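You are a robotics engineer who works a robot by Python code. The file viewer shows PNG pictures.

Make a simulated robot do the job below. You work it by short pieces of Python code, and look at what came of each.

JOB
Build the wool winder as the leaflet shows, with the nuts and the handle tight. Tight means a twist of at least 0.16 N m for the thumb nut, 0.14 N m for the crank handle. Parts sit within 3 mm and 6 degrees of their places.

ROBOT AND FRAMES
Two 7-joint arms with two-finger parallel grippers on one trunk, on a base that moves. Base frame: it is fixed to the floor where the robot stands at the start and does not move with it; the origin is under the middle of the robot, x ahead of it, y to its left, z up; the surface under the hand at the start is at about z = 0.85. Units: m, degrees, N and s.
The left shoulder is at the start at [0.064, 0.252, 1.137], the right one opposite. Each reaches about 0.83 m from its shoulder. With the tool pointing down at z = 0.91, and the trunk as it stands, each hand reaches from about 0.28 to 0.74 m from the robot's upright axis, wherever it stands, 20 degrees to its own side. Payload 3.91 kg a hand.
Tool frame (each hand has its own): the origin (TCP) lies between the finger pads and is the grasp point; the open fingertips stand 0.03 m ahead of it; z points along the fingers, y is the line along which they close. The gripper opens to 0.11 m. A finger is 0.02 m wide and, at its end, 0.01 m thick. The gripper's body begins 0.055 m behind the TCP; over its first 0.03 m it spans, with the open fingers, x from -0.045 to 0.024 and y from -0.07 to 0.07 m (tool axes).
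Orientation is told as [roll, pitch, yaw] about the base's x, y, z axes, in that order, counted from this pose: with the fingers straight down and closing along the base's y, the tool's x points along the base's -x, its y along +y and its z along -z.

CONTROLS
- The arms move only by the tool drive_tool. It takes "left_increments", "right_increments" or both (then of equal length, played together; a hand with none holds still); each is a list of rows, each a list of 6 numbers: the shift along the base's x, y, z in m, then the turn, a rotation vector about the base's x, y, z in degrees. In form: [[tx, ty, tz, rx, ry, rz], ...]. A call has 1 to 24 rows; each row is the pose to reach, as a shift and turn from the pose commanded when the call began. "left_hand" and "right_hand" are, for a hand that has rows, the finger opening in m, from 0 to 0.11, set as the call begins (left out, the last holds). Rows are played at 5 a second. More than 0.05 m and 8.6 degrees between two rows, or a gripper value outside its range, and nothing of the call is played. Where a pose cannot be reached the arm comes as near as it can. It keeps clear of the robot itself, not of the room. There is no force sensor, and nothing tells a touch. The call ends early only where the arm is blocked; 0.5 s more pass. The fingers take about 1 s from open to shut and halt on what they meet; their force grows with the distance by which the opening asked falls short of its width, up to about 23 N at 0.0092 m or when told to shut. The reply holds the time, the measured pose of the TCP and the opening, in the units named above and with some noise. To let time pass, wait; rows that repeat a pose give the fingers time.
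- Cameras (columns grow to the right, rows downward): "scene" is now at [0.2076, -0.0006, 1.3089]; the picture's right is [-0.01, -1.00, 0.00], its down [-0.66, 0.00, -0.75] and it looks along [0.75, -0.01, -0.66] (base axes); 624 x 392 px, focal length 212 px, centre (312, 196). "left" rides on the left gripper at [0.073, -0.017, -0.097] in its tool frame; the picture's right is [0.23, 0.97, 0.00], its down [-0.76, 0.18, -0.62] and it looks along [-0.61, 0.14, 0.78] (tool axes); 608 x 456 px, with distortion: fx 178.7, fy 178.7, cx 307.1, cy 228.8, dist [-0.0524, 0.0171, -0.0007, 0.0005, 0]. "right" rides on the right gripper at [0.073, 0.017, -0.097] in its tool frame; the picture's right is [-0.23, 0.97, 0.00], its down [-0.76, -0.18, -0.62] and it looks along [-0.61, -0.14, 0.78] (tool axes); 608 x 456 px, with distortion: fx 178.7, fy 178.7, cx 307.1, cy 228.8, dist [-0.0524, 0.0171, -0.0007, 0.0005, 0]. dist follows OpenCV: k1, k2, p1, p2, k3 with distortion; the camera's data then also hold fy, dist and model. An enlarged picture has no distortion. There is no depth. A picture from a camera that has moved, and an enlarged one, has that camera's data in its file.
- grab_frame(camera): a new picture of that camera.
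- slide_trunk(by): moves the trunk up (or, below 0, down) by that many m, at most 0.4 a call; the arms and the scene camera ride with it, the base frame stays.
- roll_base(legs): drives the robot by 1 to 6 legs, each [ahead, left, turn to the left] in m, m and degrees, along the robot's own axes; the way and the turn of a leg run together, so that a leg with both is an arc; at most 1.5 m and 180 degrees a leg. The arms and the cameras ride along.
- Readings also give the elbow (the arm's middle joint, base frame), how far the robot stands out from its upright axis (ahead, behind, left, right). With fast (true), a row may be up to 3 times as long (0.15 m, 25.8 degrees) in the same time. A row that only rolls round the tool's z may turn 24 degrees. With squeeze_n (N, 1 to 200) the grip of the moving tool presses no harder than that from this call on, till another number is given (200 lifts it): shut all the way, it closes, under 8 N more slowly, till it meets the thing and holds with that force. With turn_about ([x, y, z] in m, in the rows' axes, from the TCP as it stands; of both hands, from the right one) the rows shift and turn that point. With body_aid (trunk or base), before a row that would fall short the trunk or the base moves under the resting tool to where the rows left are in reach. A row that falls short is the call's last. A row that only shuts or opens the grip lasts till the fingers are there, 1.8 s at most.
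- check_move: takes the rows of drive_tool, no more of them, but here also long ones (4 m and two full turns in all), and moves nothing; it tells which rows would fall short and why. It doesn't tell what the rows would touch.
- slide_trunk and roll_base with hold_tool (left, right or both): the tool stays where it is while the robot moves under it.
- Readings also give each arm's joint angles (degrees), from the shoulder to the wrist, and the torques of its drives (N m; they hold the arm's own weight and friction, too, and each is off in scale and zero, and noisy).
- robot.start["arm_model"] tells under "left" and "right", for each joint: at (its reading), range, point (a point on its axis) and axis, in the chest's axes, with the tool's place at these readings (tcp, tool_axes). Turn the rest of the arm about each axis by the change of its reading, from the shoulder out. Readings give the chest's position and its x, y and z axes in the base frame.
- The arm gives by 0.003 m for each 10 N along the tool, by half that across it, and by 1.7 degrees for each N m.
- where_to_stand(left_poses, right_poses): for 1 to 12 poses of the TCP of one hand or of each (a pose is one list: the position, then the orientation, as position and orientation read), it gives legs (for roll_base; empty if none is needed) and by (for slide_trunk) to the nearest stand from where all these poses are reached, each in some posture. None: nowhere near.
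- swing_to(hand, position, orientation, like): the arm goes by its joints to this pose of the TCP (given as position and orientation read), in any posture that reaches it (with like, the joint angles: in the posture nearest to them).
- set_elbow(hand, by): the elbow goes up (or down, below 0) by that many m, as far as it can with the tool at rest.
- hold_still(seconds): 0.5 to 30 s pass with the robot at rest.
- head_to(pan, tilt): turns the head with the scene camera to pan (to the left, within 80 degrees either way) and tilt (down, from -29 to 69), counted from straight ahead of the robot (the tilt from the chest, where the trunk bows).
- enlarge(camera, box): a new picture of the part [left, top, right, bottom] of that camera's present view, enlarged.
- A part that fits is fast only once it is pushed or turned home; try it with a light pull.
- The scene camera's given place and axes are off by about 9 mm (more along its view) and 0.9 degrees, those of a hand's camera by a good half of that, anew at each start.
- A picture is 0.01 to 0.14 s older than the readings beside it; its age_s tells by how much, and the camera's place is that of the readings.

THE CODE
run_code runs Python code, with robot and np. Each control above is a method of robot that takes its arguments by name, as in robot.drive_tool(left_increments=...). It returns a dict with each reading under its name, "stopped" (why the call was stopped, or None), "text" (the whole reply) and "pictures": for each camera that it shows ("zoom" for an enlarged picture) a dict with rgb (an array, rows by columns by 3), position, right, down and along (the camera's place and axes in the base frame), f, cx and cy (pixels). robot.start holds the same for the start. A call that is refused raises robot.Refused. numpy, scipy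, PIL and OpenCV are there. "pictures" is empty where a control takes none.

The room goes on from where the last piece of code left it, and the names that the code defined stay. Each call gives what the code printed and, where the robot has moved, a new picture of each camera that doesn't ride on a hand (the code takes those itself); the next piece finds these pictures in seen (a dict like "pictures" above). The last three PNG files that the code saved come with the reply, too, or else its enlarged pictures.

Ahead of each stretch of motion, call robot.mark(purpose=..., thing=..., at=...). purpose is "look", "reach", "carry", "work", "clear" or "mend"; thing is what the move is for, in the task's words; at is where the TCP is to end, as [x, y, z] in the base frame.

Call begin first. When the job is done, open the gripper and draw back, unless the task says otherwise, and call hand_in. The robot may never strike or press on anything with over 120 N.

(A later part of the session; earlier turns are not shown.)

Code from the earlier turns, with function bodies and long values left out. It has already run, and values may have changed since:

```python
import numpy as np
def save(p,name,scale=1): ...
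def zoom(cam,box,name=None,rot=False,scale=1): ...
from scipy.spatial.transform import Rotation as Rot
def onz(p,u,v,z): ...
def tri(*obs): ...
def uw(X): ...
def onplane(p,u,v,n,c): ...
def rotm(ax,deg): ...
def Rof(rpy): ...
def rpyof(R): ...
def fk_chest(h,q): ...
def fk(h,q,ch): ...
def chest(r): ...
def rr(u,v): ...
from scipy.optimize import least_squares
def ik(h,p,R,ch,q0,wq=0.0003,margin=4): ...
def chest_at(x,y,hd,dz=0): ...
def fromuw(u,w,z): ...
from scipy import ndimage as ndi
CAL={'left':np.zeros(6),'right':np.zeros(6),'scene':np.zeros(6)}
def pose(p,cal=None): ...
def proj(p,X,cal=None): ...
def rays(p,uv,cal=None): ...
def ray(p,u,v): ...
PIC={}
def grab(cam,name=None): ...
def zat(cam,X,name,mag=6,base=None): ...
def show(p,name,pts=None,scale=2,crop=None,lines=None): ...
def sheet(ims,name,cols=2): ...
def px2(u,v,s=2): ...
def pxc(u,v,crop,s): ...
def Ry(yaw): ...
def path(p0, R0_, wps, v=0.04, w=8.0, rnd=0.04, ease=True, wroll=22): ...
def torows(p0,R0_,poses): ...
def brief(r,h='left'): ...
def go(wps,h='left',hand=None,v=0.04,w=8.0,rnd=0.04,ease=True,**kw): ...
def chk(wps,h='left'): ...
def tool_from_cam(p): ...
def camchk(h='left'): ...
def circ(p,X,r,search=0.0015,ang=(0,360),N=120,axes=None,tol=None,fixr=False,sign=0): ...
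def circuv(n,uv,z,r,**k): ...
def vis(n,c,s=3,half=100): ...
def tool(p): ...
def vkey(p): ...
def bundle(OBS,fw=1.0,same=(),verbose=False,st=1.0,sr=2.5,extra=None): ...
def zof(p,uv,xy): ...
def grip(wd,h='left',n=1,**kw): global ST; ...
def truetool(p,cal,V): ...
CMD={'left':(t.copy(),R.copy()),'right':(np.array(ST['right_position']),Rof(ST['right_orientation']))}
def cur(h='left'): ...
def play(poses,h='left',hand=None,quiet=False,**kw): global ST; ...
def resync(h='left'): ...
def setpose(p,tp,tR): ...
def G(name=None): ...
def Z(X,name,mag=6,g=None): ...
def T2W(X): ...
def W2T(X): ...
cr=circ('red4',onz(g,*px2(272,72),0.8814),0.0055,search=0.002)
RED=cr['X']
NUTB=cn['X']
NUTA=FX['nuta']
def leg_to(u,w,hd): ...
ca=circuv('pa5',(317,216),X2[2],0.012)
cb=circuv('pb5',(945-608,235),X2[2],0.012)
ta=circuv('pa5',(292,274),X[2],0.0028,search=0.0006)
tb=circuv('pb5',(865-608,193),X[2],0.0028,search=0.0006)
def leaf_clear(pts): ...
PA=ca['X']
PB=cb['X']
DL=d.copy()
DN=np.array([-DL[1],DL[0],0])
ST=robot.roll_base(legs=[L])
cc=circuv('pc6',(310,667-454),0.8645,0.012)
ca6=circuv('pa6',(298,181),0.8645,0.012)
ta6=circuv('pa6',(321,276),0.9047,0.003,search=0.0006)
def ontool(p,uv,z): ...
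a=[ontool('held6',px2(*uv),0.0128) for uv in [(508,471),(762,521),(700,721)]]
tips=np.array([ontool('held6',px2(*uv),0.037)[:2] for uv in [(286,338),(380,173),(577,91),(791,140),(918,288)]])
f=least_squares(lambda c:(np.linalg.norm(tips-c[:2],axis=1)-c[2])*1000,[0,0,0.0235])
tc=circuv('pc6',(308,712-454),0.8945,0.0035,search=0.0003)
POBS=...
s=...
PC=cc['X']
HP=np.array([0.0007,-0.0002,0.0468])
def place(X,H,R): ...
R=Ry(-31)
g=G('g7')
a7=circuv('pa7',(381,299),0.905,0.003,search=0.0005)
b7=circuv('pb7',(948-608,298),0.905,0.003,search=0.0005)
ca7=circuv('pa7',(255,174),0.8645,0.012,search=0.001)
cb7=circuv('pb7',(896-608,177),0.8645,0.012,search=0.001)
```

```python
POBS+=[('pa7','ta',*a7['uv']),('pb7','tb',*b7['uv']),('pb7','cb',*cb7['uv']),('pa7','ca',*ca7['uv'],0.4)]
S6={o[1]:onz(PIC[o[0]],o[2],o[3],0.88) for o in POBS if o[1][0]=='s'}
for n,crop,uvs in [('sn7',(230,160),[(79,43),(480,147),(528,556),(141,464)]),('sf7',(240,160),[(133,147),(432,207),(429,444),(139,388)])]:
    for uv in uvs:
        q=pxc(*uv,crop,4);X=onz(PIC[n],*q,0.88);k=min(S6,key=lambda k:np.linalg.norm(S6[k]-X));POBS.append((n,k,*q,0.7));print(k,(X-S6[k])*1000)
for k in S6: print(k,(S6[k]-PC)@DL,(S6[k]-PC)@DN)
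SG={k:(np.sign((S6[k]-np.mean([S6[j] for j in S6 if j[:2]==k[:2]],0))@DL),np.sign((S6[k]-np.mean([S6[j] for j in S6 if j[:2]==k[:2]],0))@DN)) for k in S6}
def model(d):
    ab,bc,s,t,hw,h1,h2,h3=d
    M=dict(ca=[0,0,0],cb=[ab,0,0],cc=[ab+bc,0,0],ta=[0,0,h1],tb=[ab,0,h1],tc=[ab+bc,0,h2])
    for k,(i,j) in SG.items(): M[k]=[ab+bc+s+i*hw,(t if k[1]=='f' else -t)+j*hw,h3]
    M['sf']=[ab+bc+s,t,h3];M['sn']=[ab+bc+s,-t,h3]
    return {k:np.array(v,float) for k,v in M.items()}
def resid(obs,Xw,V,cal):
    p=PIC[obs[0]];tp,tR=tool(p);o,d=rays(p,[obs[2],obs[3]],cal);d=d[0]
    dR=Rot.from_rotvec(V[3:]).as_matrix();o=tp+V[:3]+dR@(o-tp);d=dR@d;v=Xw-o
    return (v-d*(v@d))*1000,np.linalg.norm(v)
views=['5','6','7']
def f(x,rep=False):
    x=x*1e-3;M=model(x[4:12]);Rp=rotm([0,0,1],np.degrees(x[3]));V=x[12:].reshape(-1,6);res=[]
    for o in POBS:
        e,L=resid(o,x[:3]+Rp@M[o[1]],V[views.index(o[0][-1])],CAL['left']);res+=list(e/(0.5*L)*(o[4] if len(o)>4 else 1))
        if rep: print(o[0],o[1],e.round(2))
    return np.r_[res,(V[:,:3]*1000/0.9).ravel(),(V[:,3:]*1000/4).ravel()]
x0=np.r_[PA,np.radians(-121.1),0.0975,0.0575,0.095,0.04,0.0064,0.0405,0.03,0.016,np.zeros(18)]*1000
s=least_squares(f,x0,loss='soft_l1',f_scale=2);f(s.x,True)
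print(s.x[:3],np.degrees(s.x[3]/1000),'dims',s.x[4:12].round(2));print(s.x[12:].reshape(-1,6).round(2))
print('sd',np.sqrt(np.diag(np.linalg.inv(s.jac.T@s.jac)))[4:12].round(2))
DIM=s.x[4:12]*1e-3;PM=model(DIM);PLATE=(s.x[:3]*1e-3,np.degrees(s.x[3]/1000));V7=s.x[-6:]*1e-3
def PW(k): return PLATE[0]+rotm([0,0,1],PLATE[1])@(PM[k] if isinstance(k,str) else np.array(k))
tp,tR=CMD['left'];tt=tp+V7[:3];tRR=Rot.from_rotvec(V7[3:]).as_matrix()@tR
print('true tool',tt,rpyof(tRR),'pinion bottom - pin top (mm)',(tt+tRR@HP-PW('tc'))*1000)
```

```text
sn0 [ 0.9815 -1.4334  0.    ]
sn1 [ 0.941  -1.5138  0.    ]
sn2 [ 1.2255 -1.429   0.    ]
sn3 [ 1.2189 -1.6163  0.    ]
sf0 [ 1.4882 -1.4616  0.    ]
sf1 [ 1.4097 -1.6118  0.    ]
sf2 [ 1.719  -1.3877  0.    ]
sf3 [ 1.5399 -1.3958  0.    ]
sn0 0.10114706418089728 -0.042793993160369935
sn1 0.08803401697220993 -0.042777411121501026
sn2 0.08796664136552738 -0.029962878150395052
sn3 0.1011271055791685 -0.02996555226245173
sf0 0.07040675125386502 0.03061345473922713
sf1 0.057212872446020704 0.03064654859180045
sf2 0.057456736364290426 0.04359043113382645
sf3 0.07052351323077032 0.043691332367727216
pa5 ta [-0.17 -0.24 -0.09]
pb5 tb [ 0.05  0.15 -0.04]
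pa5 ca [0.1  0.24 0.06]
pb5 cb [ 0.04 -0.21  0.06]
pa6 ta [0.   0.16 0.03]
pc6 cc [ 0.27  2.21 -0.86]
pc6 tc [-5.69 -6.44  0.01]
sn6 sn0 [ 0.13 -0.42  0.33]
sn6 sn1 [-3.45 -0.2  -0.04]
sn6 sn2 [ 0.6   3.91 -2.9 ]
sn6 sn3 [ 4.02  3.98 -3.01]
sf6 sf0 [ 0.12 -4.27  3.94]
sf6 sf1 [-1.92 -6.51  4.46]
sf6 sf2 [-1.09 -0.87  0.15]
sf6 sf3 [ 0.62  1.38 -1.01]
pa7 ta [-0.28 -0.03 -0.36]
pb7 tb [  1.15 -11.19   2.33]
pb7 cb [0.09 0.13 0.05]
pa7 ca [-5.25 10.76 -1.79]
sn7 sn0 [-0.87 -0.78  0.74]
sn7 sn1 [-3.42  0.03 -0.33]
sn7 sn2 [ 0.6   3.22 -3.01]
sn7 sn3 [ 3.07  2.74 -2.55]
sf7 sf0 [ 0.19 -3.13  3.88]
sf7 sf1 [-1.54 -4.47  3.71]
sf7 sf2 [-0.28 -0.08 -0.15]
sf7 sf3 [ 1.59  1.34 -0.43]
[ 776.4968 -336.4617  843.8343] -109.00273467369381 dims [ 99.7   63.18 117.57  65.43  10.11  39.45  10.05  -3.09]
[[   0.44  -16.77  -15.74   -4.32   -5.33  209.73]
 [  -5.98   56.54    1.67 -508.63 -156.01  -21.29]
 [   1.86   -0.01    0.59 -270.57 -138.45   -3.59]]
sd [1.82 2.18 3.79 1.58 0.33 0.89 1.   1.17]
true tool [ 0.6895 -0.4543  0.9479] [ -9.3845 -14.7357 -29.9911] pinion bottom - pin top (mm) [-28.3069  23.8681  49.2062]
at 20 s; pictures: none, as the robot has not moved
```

```python
def model(d):
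    ab,bc,sn,tn,sf,tf,hw,h1,h2,h3=d
    M=dict(ca=[0,0,0],cb=[ab,0,0],cc=[ab+bc,0,0],ta=[0,0,h1],tb=[ab,0,h1],tc=[ab+bc,0,h2])
    M['sf']=[ab+bc+sf,tf,h3];M['sn']=[ab+bc+sn,tn,h3]
    for k,(i,j) in SG.items(): M[k]=np.array(M[k[:2]])+[i*hw,j*hw,0]
    return {k:np.array(v,float) for k,v in M.items()}
def f(x,rep=False):
    x=x*1e-3;M=model(x[4:14]);Rp=rotm([0,0,1],np.degrees(x[3]));V=x[14:].reshape(-1,6);res=[]
    for o in POBS:
        e,L=resid(o,x[:3]+Rp@M[o[1]],V[views.index(o[0][-1])],CAL['left']);res+=list(e/(0.5*L)*(o[4] if len(o)>4 else 1))
        if rep: print(o[0],o[1],e.round(2))
    return np.r_[res,(V[:,:3]*1000/0.9).ravel(),(V[:,3:]*1000/4).ravel()]
x0=np.r_[PA,np.radians(-121.1),0.0975,0.0575,0.095,-0.0364,0.064,0.037,0.0064,0.0405,0.03,0.016,np.zeros(18)]*1000
s=least_squares(f,x0,loss='soft_l1',f_scale=2);f(s.x,True)
print(s.x[:3],np.degrees(s.x[3]/1000),'dims',s.x[4:14].round(2));print(s.x[14:].reshape(-1,6).round(2))
print('sd',np.sqrt(np.diag(np.linalg.inv(s.jac.T@s.jac)))[4:14].round(2))
DIM=s.x[4:14]*1e-3;PM=model(DIM);PLATE=(s.x[:3]*1e-3,np.degrees(s.x[3]/1000));V7=s.x[-6:]*1e-3
tp,tR=CMD['left'];tt=tp+V7[:3];tRR=Rot.from_rotvec(V7[3:]).as_matrix()@tR
print('true tool',tt,rpyof(tRR),'pinion bottom - pin top (mm)',(tt+tRR@HP-PW('tc'))*1000)
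```

```text
pa5 ta [-0.02 -0.01 -0.01]
pb5 tb [ 0.01  0.01 -0.  ]
pa5 ca [0.03 0.05 0.01]
pb5 cb [-0.02 -0.04  0.01]
pa6 ta [ 0.05 -0.05 -0.  ]
pc6 cc [-0.04  0.02 -0.01]
pc6 tc [-0.    0.01  0.  ]
sn6 sn0 [-0.04  0.08 -0.01]
sn6 sn1 [-0.11  0.03  0.01]
sn6 sn2 [ 0.04 -0.12  0.01]
sn6 sn3 [ 0.13 -0.02 -0.01]
sf6 sf0 [ 0.   -0.01  0.  ]
sf6 sf1 [-0.12 -0.12 -0.01]
sf6 sf2 [0.08 0.06 0.01]
sf6 sf3 [ 0.04  0.12 -0.02]
pa7 ta [-0.03  0.01 -0.03]
pb7 tb [ 0.04 -0.03  0.02]
pb7 cb [-0.02  0.04 -0.01]
pa7 ca [ 0.04 -0.06 -0.  ]
sn7 sn0 [ 0.02  0.01 -0.01]
sn7 sn1 [ 0.    0.08 -0.04]
sn7 sn2 [-0.05 -0.12  0.06]
sn7 sn3 [ 0.02  0.05 -0.03]
sf7 sf0 [-0.01 -0.04  0.03]
sf7 sf1 [-0.01  0.02 -0.02]
sf7 sf2 [-0.04 -0.03  0.  ]
sf7 sf3 [0.04 0.   0.02]
[ 765.4549 -323.258   867.1482] -121.0338859646914 dims [ 96.32  56.69  92.84 -36.02  63.03  35.69   6.35  39.88  31.68  18.2 ]
[[-0.32  0.42  0.17  0.73  0.72  0.96]
 [ 0.54 -0.08 -0.49  0.81  0.64 -0.72]
 [-0.2  -0.33  0.31 -1.12  1.01 -1.72]]
sd [0.71 0.5  0.75 0.35 0.52 0.48 0.06 0.39 0.73 0.83]
true tool [ 0.6874 -0.4546  0.9476] [ -0.0851   0.0164 -31.0986] pinion bottom - pin top (mm) [ 0.1082 -0.1078  1.9768]
at 20 s; pictures: none, as the robot has not moved
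```

```python
CMD['left']=(tt,tRR)
NLOC=[0]
def locate(keys=('ta','tb','cb'),extra=(),update=False,search=0.0012,img='a.png',sr=3.0):
    NLOC[0]+=1;g=G();obs=[];ims=[]
    for k in keys:
        n='%s_L%d'%(k,NLOC[0]);Z(PW(k),n,6,g)
        r=0.003 if k[0]=='t' else 0.0118
        c=circ(n,PW(k),r,search=search,fixr=False);obs.append((n,k,*c['uv']));ims.append(vis(n,c,2,100))
        if c['frac']<0.6 or abs(c['r']-r)>0.0004: print('  weak',k,round(c['frac'],2),round(c['r']*1000,2))
    obs+=list(extra)
    if img: sheet(ims,img,3)
    return solve(obs,update,sr)
def solve(obs,update=False,sr=3.0):
    def f(V):
        res=[]
        for o in obs:
            e,L=resid(o,PW(o[1]),V*1e-3,CAL['left']);res+=list(e/(0.5*L))
        return np.r_[res,V[:3]/3,V[3:]/sr]
    s=least_squares(f,np.zeros(6),loss='soft_l1',f_scale=2);V=s.x*1e-3
    tp,tR=CMD['left'];tt=tp+V[:3];tRR=Rot.from_rotvec(V[3:]).as_matrix()@tR
    print('seen-cmd mm',s.x[:3].round(2),'deg',np.degrees(V[3:]).round(2),'res',[round(float(np.linalg.norm(resid(o,PW(o[1]),V,CAL['left'])[0])),2) for o in obs])
    if update: CMD['left']=(tt,tRR)
    return tt,tRR
def down(dz,v=0.003,dxy=(0,0),**kw):
    p,R=cur();return go([(p+[dxy[0],dxy[1],-dz],R)],v=v,ease=False,**kw)
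down(0.009,0.003)
tt,tRR=locate();print('bottom - pin top',(tt+tRR@HP-PW('tc'))*1000)
Z(T2W([0,0,0.03]),'held8');show('held8','b.png')
```

```text
t 21.5 stopped None | pos [0.6876, -0.4545, 0.9374] rpy [-0.1, 0.0, -31.1] w 0.0167 
   q [114.4, 24.4, -86.6, 71.7, 87.0, -91.4, 54.8] tau [20.66, 0.14, 10.08, 0.12, 0.03, 0.12, 0.0] elbow [0.6491 0.0783 1.1209] chest z 1.1428
   read-cmd mm [ 0.2  0.1 -1.2]
seen-cmd mm [-0.15 -0.07 -0.25] deg [0.01 0.09 0.05] res [0.02, 0.04, 0.04]
bottom - pin top [-0.1106 -0.1702 -7.268 ]
at 22 s; pictures: scene, a.png, b.png
```

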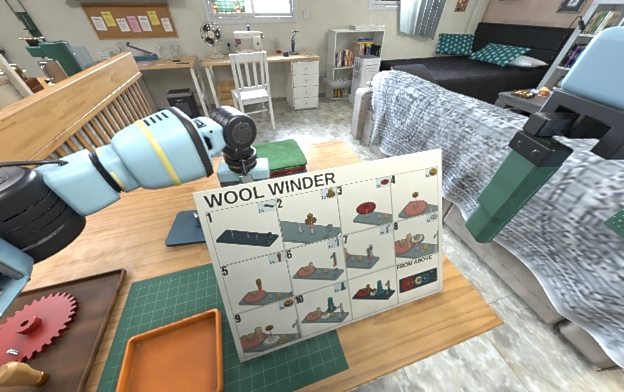

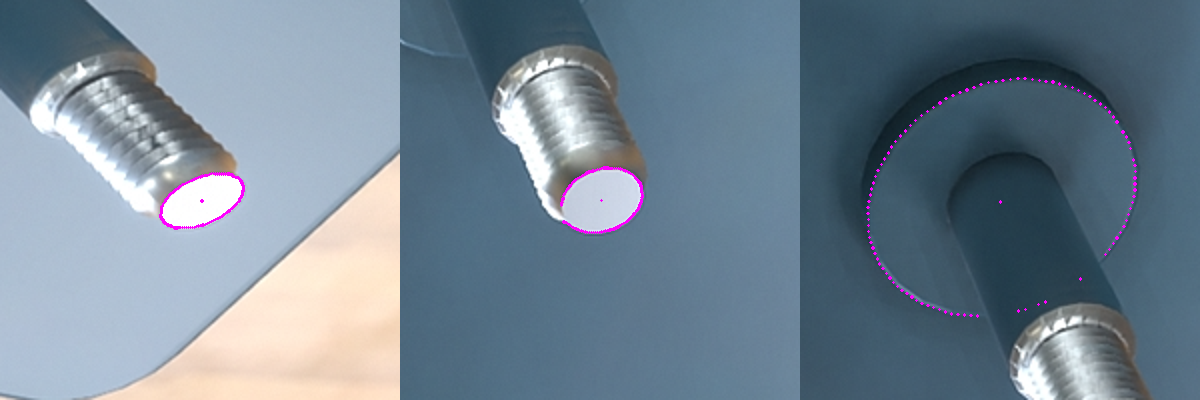

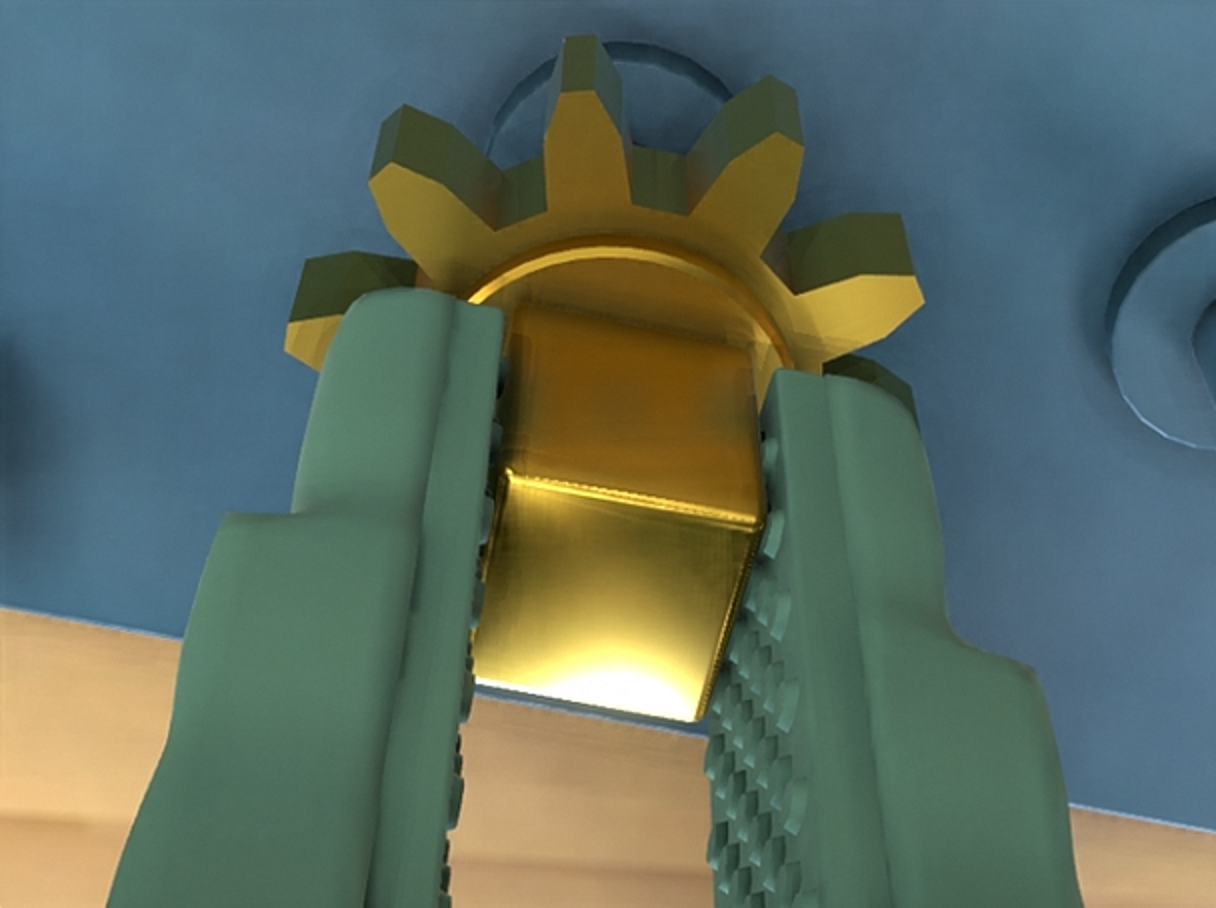

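```python
def tau(r=None): return np.array((r or ST)['left_joint torques'])
def force(t0,r=None):
    r=r or ST;p,R,pts,axs=fk('left',r['left_joint angles'],chest(r))
    J=np.array([np.r_[np.cross(axs[i],p-pts[i]),axs[i]] for i in range(7)])
    sd=np.array([0.3,0.3,0.2,0.2,0.05,0.07,0.04]);pri=np.array([20,20,20,0.2,0.2,0.5])
    A=np.r_[J/sd[:,None],np.diag(1/pri)];b=np.r_[(tau(r)-t0)/sd,np.zeros(6)]
    w=np.linalg.lstsq(A,b,rcond=None)[0];print('   force of hand on world N',w[:3].round(1),'moment',w[3:].round(2));return w
t0=tau()
p,R=cur()
play([(p-[0,0,d],R) for d in [0.005,0.012,0.019,0.023,0.0255,0.027]])
force(t0)
tt,tRR=locate();print('bottom - collar',(tt+tRR@HP-PW('cc'))*1000)
Z(T2W([0,0,0.03]),'held9');show('held9','b.png')
```

```text
t 22.9 stopped None | pos [0.6888, -0.4547, 0.9132] rpy [0.0, 0.0, -31.1] w 0.0167 
   q [112.1, 24.2, -87.0, 71.2, 85.5, -89.5, 54.5] tau [16.99, 0.15, 7.74, 0.05, -0.06, 0.32, 0.0] elbow [0.6496 0.0759 1.1104] chest z 1.143
   read-cmd mm [ 1.4 -0.1  1.6]
   force of hand on world N [ 0.2 -0.6 -7.5] moment [-0.06 -0.08 -0.  ]
  weak ta 0.39 2.25
  weak tb 0.43 2.94
seen-cmd mm [ 2.52  1.62 -3.65] deg [-0.44 -2.22  0.11] res [0.05, 0.13, 0.25]
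bottom - collar [ 4.4429  1.1588 -5.9887]
at 23 s; pictures: scene, a.png, b.png
```

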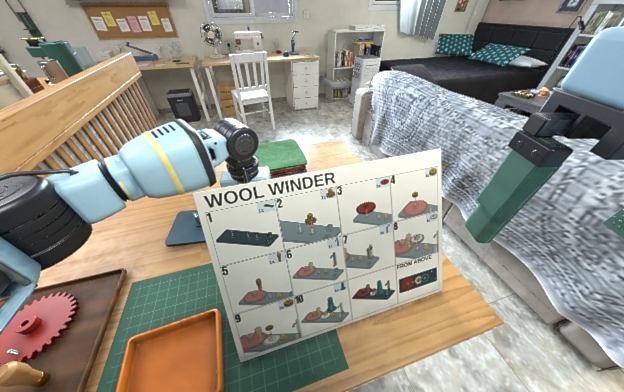

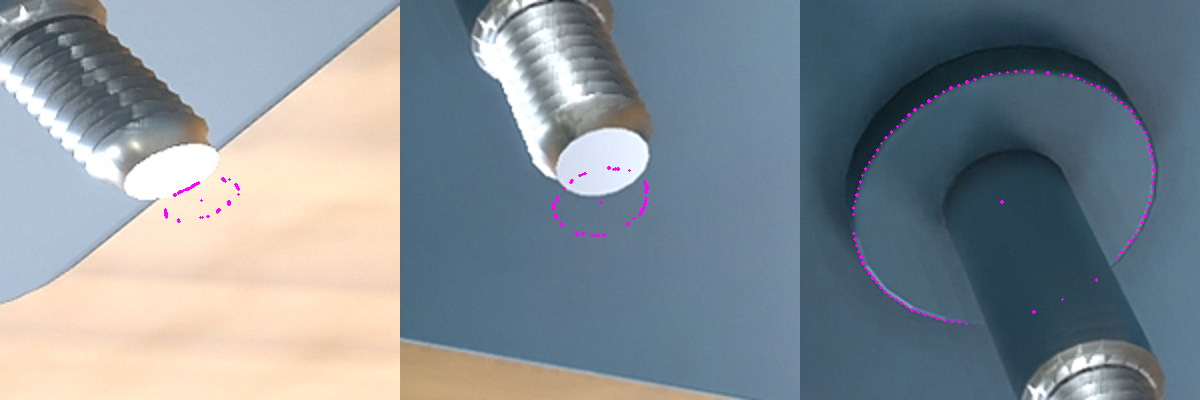

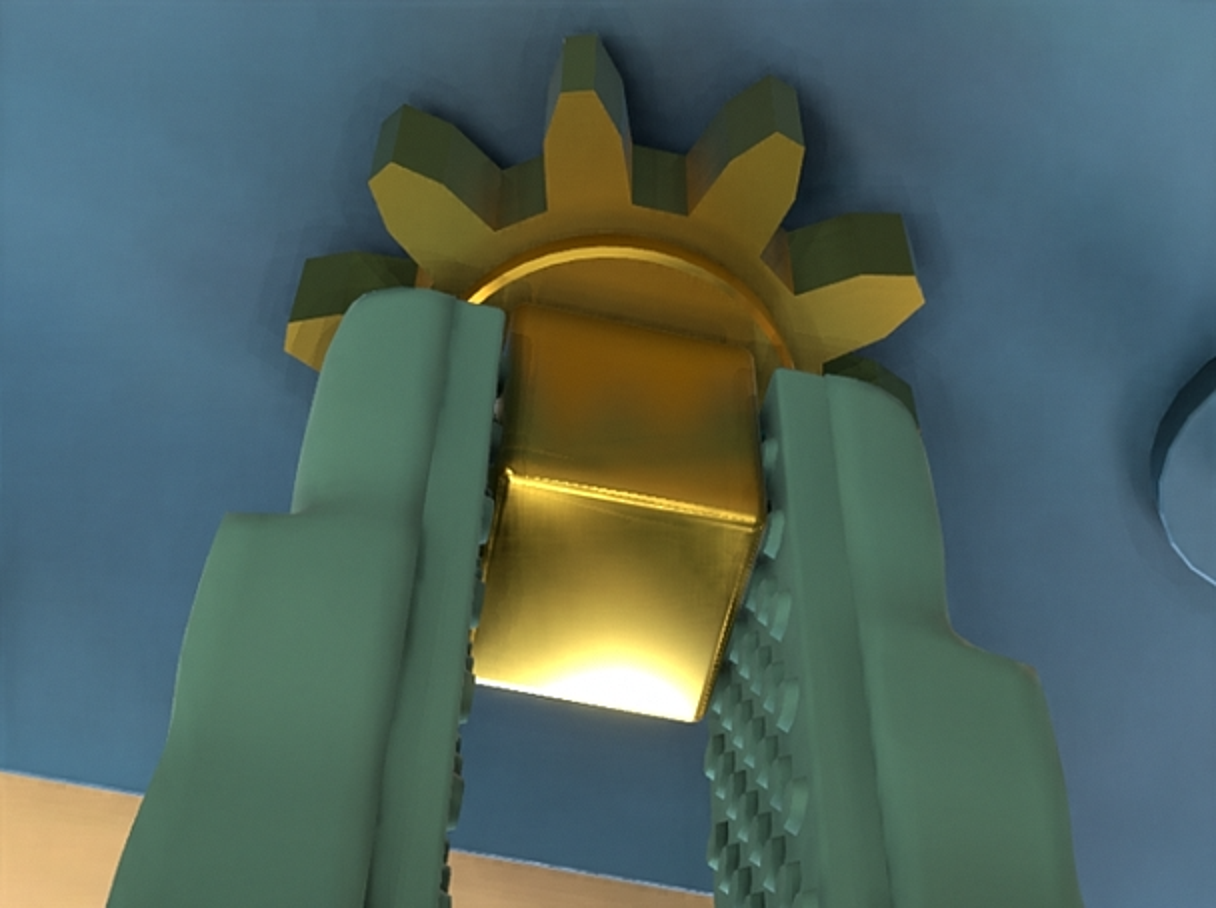

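```python
def coarse(p,X,r,rng=0.004,step=0.00025,ang=(0,360),axes=None,cap=None):
    if isinstance(p,str): p=PIC[p]
    img=ndi.gaussian_filter(p['rgb'].astype(float),(1.2,1.2,0))
    ex,ey=(np.array([1.,0,0]),np.array([0,1.,0])) if axes is None else axes
    th=np.radians(np.linspace(*ang,48,endpoint=False));dv=np.outer(np.cos(th),ex)+np.outer(np.sin(th),ey)
    gs=np.arange(-rng,rng+1e-9,step);C=np.array([X+a*ex+b*ey for a in gs for b in gs])
    def samp(rr):
        uv=proj(p,(C[:,None]+rr*dv[None]).reshape(-1,3))
        return np.stack([ndi.map_coordinates(img[...,c],[uv[:,1],uv[:,0]],order=1,mode='nearest') for c in range(3)],1).reshape(len(C),-1,3)
    d=np.linalg.norm(samp(r+step)-samp(r-step),axis=2)
    sc=np.sqrt(d).mean(1) if cap is None else np.minimum(d,cap).mean(1)
    return C[np.argmax(sc)]
def locate(keys=('ta','tb','cb'),extra=(),update=False,rng=0.004,img='a.png',sr=3.0):
    NLOC[0]+=1;g=G();obs=[];ims=[]
    for k in keys:
        n='%s_L%d'%(k,NLOC[0]);Z(PW(k),n,6,g)
        r=0.003 if k[0]=='t' else 0.0118
        c=circ(n,coarse(n,PW(k),r,rng),r,search=0.0005);obs.append((n,k,*c['uv']));ims.append(vis(n,c,2,100))
        if c['frac']<0.6 or abs(c['r']-r)>0.0004: print('  weak',k,round(c['frac'],2),round(c['r']*1000,2))
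    obs+=list(extra)
    if img: sheet(ims,img,3)
    return solve(obs,update,sr)
tt,tRR=locate();print('bottom - collar',(tt+tRR@HP-PW('cc'))*1000)
```

```text
seen-cmd mm [0.22 0.18 2.67] deg [0.04 0.06 0.06] res [0.02, 0.03, 0.03]
bottom - collar [0.2756 0.1047 0.3299]
at 23 s; pictures: a.png
```

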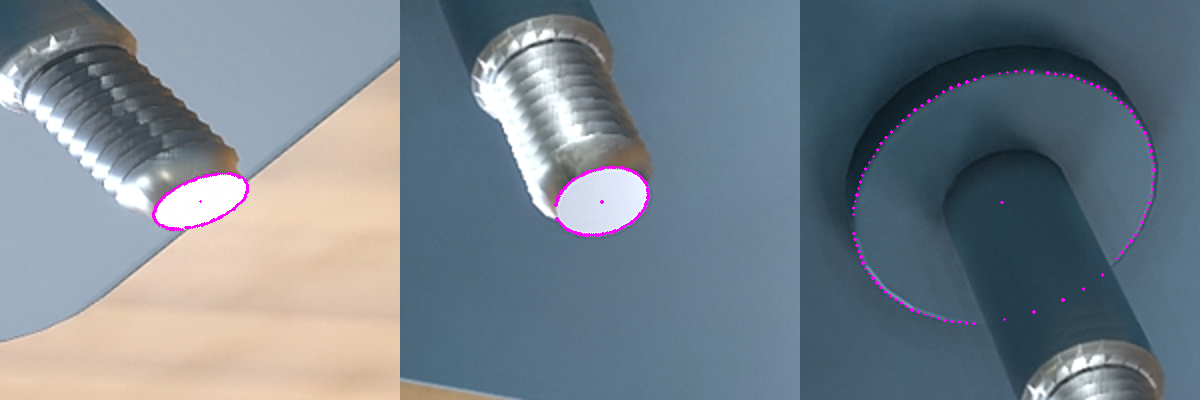

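```python
stud=onz(PIC['g4'],*px2(371,77),0.879);sb=onz(PIC['g4'],*px2(386,86),0.8667);print(stud,sb)
hd=np.degrees(np.arctan2(*(sb-RED)[[1,0]]));print('stud heading',hd,np.linalg.norm((sb-RED)[:2]))
yaw=hd%360-180
robot.mark(purpose='clear',thing='small brass gear (pinion)',at=[0.688,-0.454,0.98])
p,R=cur()
play([(p+[0,0,0.0025],R)],hand=0.045,quiet=True)
robot.mark(purpose='reach',thing='large red gear',at=[RED[0],RED[1],0.90])
go([(p+[0,0,0.075],R),(fromuw(0.80,-0.03,1.0),Ry(-25)),([RED[0],RED[1]-0.01,0.99],Ry(yaw)),([RED[0],RED[1],0.935],Ry(yaw))],v=0.045)
g=G('g10');show(g,'a.png');Z(RED,'red10',6,g);Z(sb,'stud10',6,g)
sheet([show(n,None,scale=1) for n in ['red10','stud10']],'b.png')
```

```text
[0.6705 0.0174 0.879 ] [0.6707 0.0182 0.8667]
stud heading 157.33001705632438 0.0425400892927478
t 27.0 stopped None | pos [0.7113, 0.0008, 0.9339] rpy [0.1, 0.1, -22.6] w 0.0447 
   q [108.6, 99.2, -84.5, 115.5, 89.9, -87.0, 32.3] tau [5.38, 1.98, 10.06, -0.43, -0.02, 0.06, 0.0] elbow [0.4016 0.3969 1.1375] chest z 1.1437
   read-cmd mm [ 1.3 -1.  -1.1]
at 27 s; pictures: scene, a.png, b.png
```

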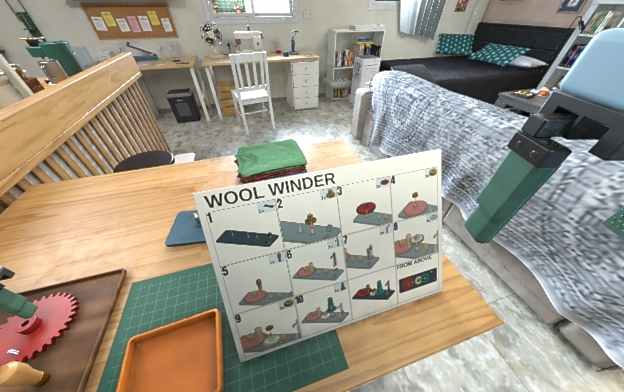

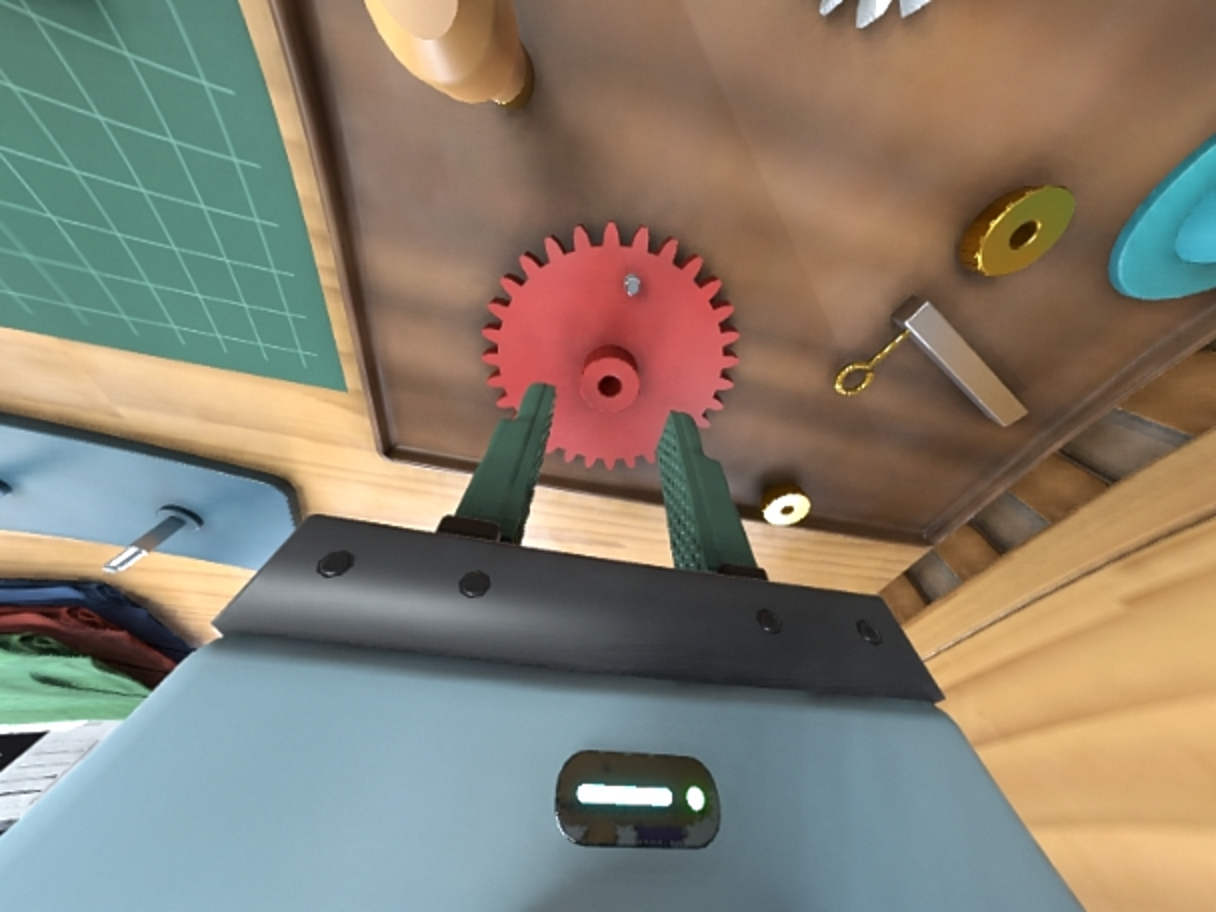

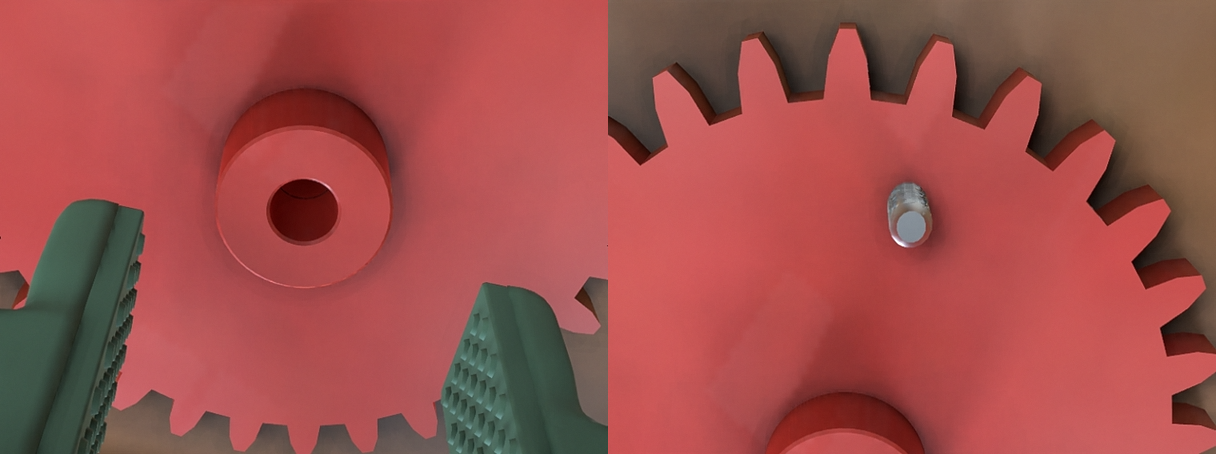

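```python
ch=circuv('red10',(303,212),0.8814,0.0058,search=0.0004);co=circuv('red10',(303,206),0.8814,0.0138,search=0.0005)
cs_=circuv('stud10',(910-608,226),0.879,0.002,search=0.0004)
Z(NUTA,'nuta10',6,g);Z(NUTB,'nutb10',6,g)
n1=circ('nuta10',coarse('nuta10',NUTA,0.0146),0.0146,search=0.0008);n2=circ('nutb10',coarse('nutb10',NUTB,0.0146),0.0146,search=0.0008)
print(n1['X']-NUTA,n1['r'],n2['X']-NUTB,n2['r'],ch['X']-RED)
print(tri((PIC['red4'],*cr['uv']),(PIC['red10'],*ch['uv'])),tri((PIC['g4'],*px2(371,77)),(PIC['stud10'],*cs_['uv'])))
sheet([vis('red10',ch,3,100),vis('red10',co,3,100),vis('nuta10',n1,2,150),vis('nutb10',n2,3,100)],'a.png')
Z(RED,'redall10',3,g);show('redall10','b.png')
```

```text
red10 [0.7073 0.002  0.8814] r 5.67 mm inl 0.71
red10 [0.7069 0.0022 0.8814] r 13.86 mm inl 0.69
stud10 [0.6677 0.0183 0.879 ] r 1.97 mm inl 0.82
[-0.0004 -0.0004  0.    ] 0.014393496293518705 [-0.0051 -0.0006  0.    ] 0.013981429674162998 [-0.0027  0.0002  0.    ]
(array([0.7079, 0.0023, 0.8827]), [1.2, 1.2]) (array([0.6676, 0.0187, 0.8841]), [1.1, 1.1])
at 27 s; pictures: a.png, b.png
```

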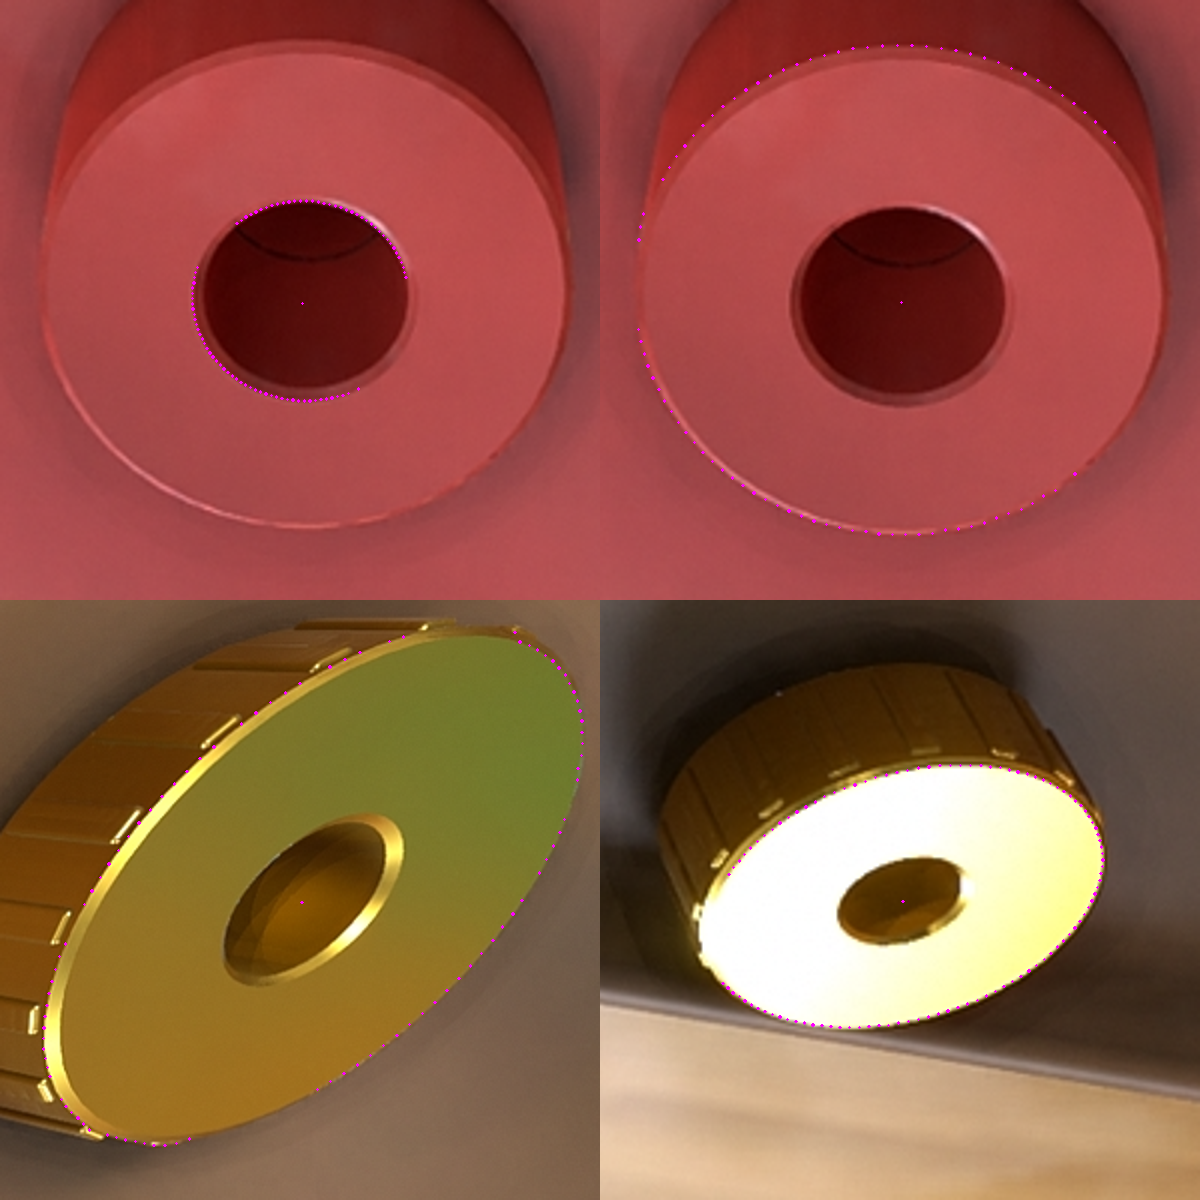

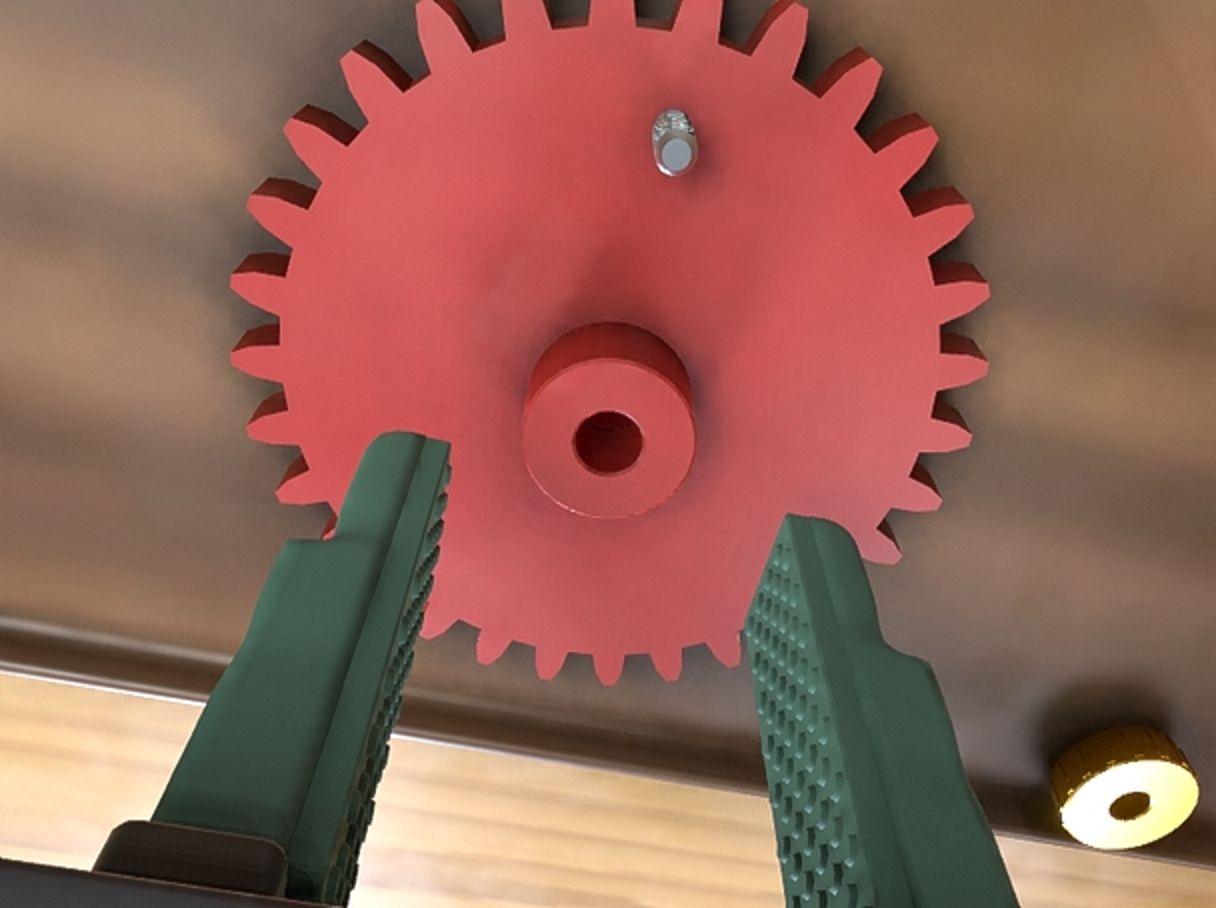

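```python
def fitc(P,r0):
    f=least_squares(lambda c:(np.linalg.norm(P[:,:2]-c[:2],axis=1)-c[2])*1000,[*P[:,:2].mean(0),r0]);return f.x,f.fun
TP=np.array([onz(PIC['redall10'],*px2(*uv),0.8667) for uv in [(344,58),(288,123),(250,199),(231,281),(231,358),(248,431),(278,496),(484,662),(547,680),(610,685),(673,680),(898,559),(939,505),(971,441),(988,366),(988,291),(971,210),(935,133),(877,62)]])
c,res=fitc(TP,0.063);print(c,res.round(2));ang=np.degrees(np.arctan2(*(TP[:,:2]-c[:2]).T[::-1]));print(np.sort(ang).round(1),(ang%12).round(1))
print('hub top z',zof('red10',(303.5,207.5),c))
for zz in [0.879,0.882,0.885]:
    q=onz(PIC['stud10'],*cs_['uv'],zz);print(zz,np.linalg.norm(q[:2]-c[:2]),np.degrees(np.arctan2(*(q[:2]-c[:2])[::-1])))
```

```text
[0.7065 0.0023 0.0624] [-0.16 -0.05 -0.04  0.03  0.14  0.1   0.06 -0.3   0.18  0.04 -0.07 -0.19 -0.02  0.25  0.11 -0.08 -0.05  0.02  0.02]
[-153.6 -142.2 -130.3 -118.  -106.1  -94.1  -82.2  -34.   -21.7   -9.8    2.1   50.    61.8   73.7   86.1   97.7  109.9  121.7  133.8] [2.4 1.8 1.7 2.  1.9 1.9 1.8 2.  2.3 2.2 2.1 2.  1.8 1.7 2.1 1.7 1.9 1.7 1.8]
hub top z (np.float64(0.8813272606879221), np.float64(4.104542059848741e-05))
0.879 0.041957794346309925 157.49987724733637
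0.882 0.042577923861914294 157.87688818203085
0.885 0.043199843921589626 158.24305943077988
at 27 s; pictures: none, as the robot has not moved
```

```python
go([([0.7075,0.0019,0.8975],Ry(-22.1))],v=0.02)
g=G('g11');Z(T2W([0.012,0,0.03]),'red11',2.4,g);show('red11','a.png')
```

```text
t 28.0 stopped None | pos [0.7087, 0.0014, 0.8959] rpy [0.3, 0.1, -22.2] w 0.0447 
   q [104.7, 98.6, -87.9, 115.3, 87.2, -80.2, 33.4] tau [5.44, 3.12, 9.8, 0.29, -0.01, 0.06, 0.07] elbow [0.4015 0.3939 1.1389] chest z 1.1437
   read-cmd mm [ 1.2 -0.5 -1.6]
at 28 s; pictures: scene, a.png
```

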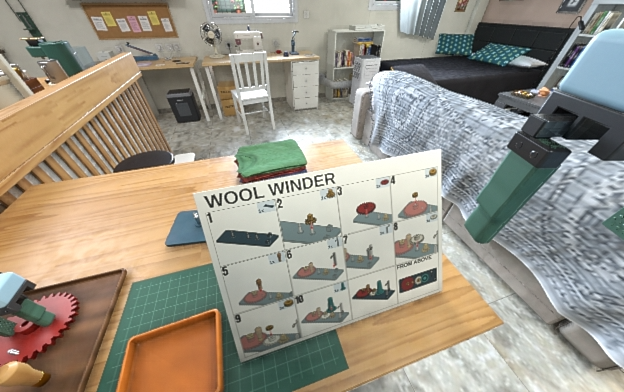

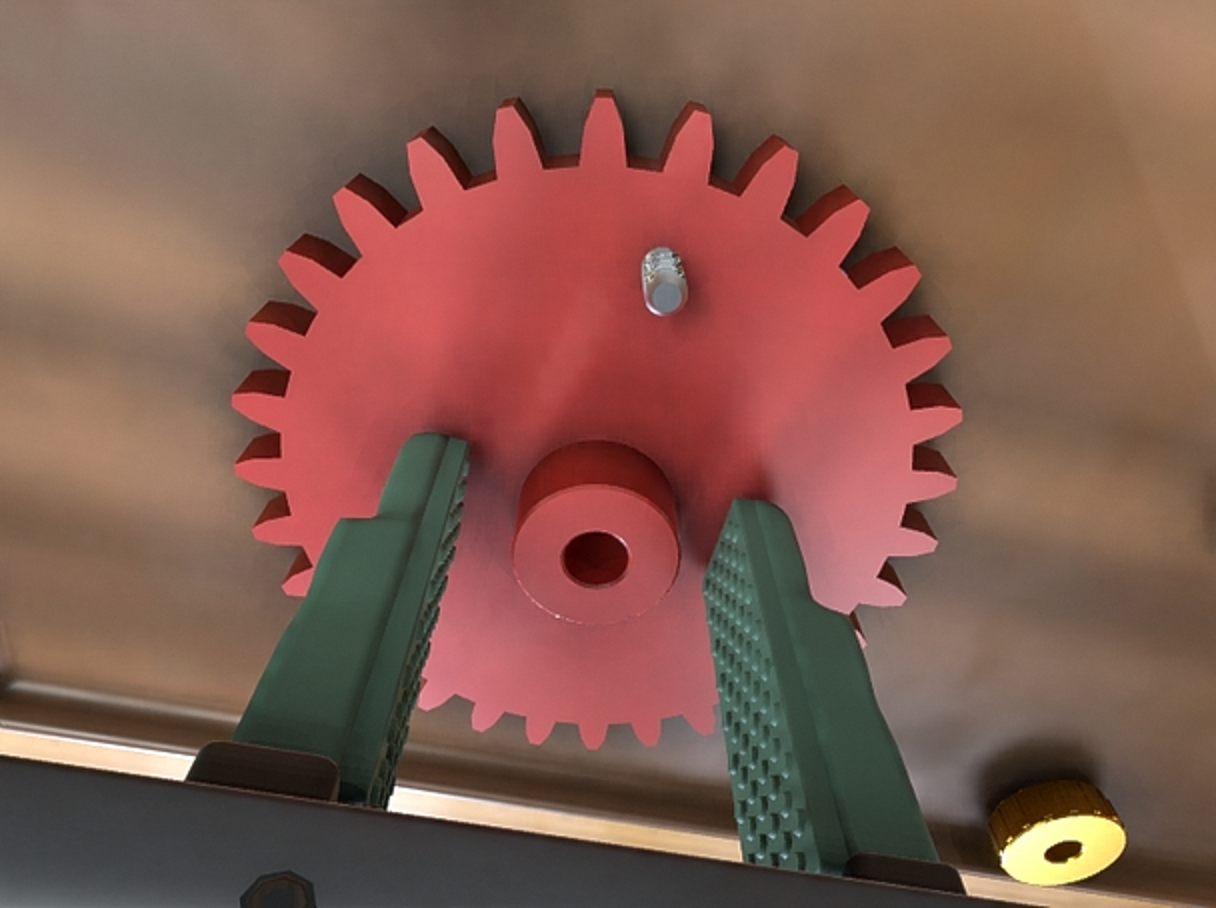

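```python
def gear_pts(N,sh):
    rt,wt,rp,wp,rr,wr=sh;P=[];Nn=[]
    V=np.array([[rr,-wr],[rp,-wp],[rt,-wt],[rt,wt],[rp,wp],[rr,wr]]);a=2*np.pi/N;Rn=np.array([[np.cos(a),-np.sin(a)],[np.sin(a),np.cos(a)]])
    V=np.r_[V,[Rn@V[0]]]
    for i,ts in enumerate([(0.3,0.55,0.8),(0.25,0.5,0.75),(0.5,),(0.25,0.5,0.75),(0.2,0.45,0.7),(0.35,0.65)]):
        e=V[i+1]-V[i];n=np.array([e[1],-e[0]])/np.linalg.norm(e)
        for t in ts: P.append(V[i]+t*e);Nn.append(n)
    P=np.array(P);Nn=np.array(Nn);PP=[];NN=[]
    for k in range(N):
        c,s=np.cos(k*a),np.sin(k*a);M=np.array([[c,-s],[s,c]]);PP.append(P@M.T);NN.append(Nn@M.T)
    return np.concatenate(PP),np.concatenate(NN)
def edge_search(p,X,Nn,se,img):
    rs=np.linspace(-se,se,31);uv=proj(p,(X[:,None]+rs[None,:,None]*Nn[:,None]).reshape(-1,3));H,Wd=img.shape[:2]
    ok=((uv[:,0]>1)&(uv[:,0]<Wd-2)&(uv[:,1]>1)&(uv[:,1]<H-2)).reshape(len(X),-1).all(1)
    v=np.stack([ndi.map_coordinates(img[...,c],[uv[:,1],uv[:,0]],order=3,prefilter=False,mode='nearest') for c in range(3)],1).reshape(len(X),-1,3)
    gm=np.linalg.norm(np.gradient(v,axis=1),axis=2);k=np.argmax(gm,1);ok&=(k>0)&(k<30);k=np.clip(k,1,29);i=np.arange(len(X))
    a,b,c=gm[i,k-1],gm[i,k],gm[i,k+1];dk=0.5*(a-c)/np.minimum(a-2*b+c,-1e-9)
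    st=b/(rs[1]-rs[0])*1e-3
    return rs[k]+np.clip(dk,-1,1)*(rs[1]-rs[0]),ok&(st>25)
def gearfit(p,X,ph,N,sh,shape=False,searches=(0.0012,0.0007,0.0005,0.0005),scale=True,mask=None):
    if isinstance(p,str): p=PIC[p]
    img=ndi.gaussian_filter(p['rgb'].astype(float),(0.6,0.6,0));X=np.array(X,float);x=np.r_[X[:2]*1000,ph,1.0,np.array(sh)*1000]
    def mod(x):
        P,Nn=gear_pts(N,x[4:]*1e-3*x[3]);M=rotm([0,0,1],x[2])[:2,:2]
        return np.c_[P@M.T+x[:2]*1e-3,np.full(len(P),X[2])],np.c_[Nn@M.T,np.zeros(len(P))]
    for se in searches:
        P,Nn=mod(x);d,ok=edge_search(p,P,Nn,se,img)
        if mask is not None: ok&=mask(P)
        E=P+d[:,None]*Nn
        free=[0,1,2]+([4,5,6,7,8,9] if shape else ([3] if scale else []))
        def f(y):
            z=x.copy();z[free]=y;P2,N2=mod(z);return np.r_[((E-P2)*N2).sum(1)[ok]*1000,(y-x[free])*0.05]
        s=least_squares(f,x[free],loss='cauchy',f_scale=0.1);x[free]=s.x
    r=s.fun[:ok.sum()];inl=np.abs(r)<0.2
    out=dict(X=np.r_[x[:2]*1e-3,X[2]],ph=x[2],s=x[3],sh=x[4:]*1e-3,pts=proj(p,E[ok][inl]),n=int(inl.sum()));out['uv']=proj(p,out['X'])
    o=pose(p)[0];out['Xs']=o+(out['X']-o)/x[3]
    print('gear',out['X'],'phase %.2f scale %.4f n %d of %d rms %.3f'%(x[2],x[3],inl.sum(),len(P),r[inl].std()),'scaled',out['Xs'],(x[4:].round(2) if shape else ''))
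    return out
SH0=np.array([62.4,1.0,59,2.6,54,2.9])*1e-3
f10=gearfit('redall10',[0.7065,0.0023,0.8667],157.9,30,SH0,shape=True)
TP=np.array([onz(PIC['red11'],*px2(*uv),0.8667) for uv in [(232,401),(248,328),(603,97),(961,415),(935,548),(592,749)]]);c,res=fitc(TP,0.063);print(c)
f11=gearfit('red11',[*c[:2],0.8667],157.9,30,f10['sh'])
show('red11','a.png',pts=f11['pts'])
h10=pose(PIC['redall10'])[0][2]-0.8667;h11=pose(PIC['red11'])[0][2]-0.8667
e=(f11['s']*h10*h11-h11*h10)/(h11-f11['s']*h10)*-1
# (h10+e)/h10 = s*(h11+e)/h11
e=(f11['s']-1)/(1/h10-f11['s']/h11);print('extra depth mm',e*1000,'tip r',f10['sh'][0]*(h10+e)/h10)
```

```text
gear [0.7065 0.0022 0.8667] phase 157.87 scale 1.0000 n 359 of 450 rms 0.063 scaled [0.7065 0.0022 0.8667] [62.55  1.07 59.19  2.58 54.46  3.29]
[0.7063 0.0027 0.0627]
gear [0.7063 0.0027 0.8667] phase 157.94 scale 1.0035 n 369 of 450 rms 0.074 scaled [0.706  0.0027 0.8671] 
extra depth mm -1.8918388093870813 tip r 0.061826768018288
at 28 s; pictures: a.png
```

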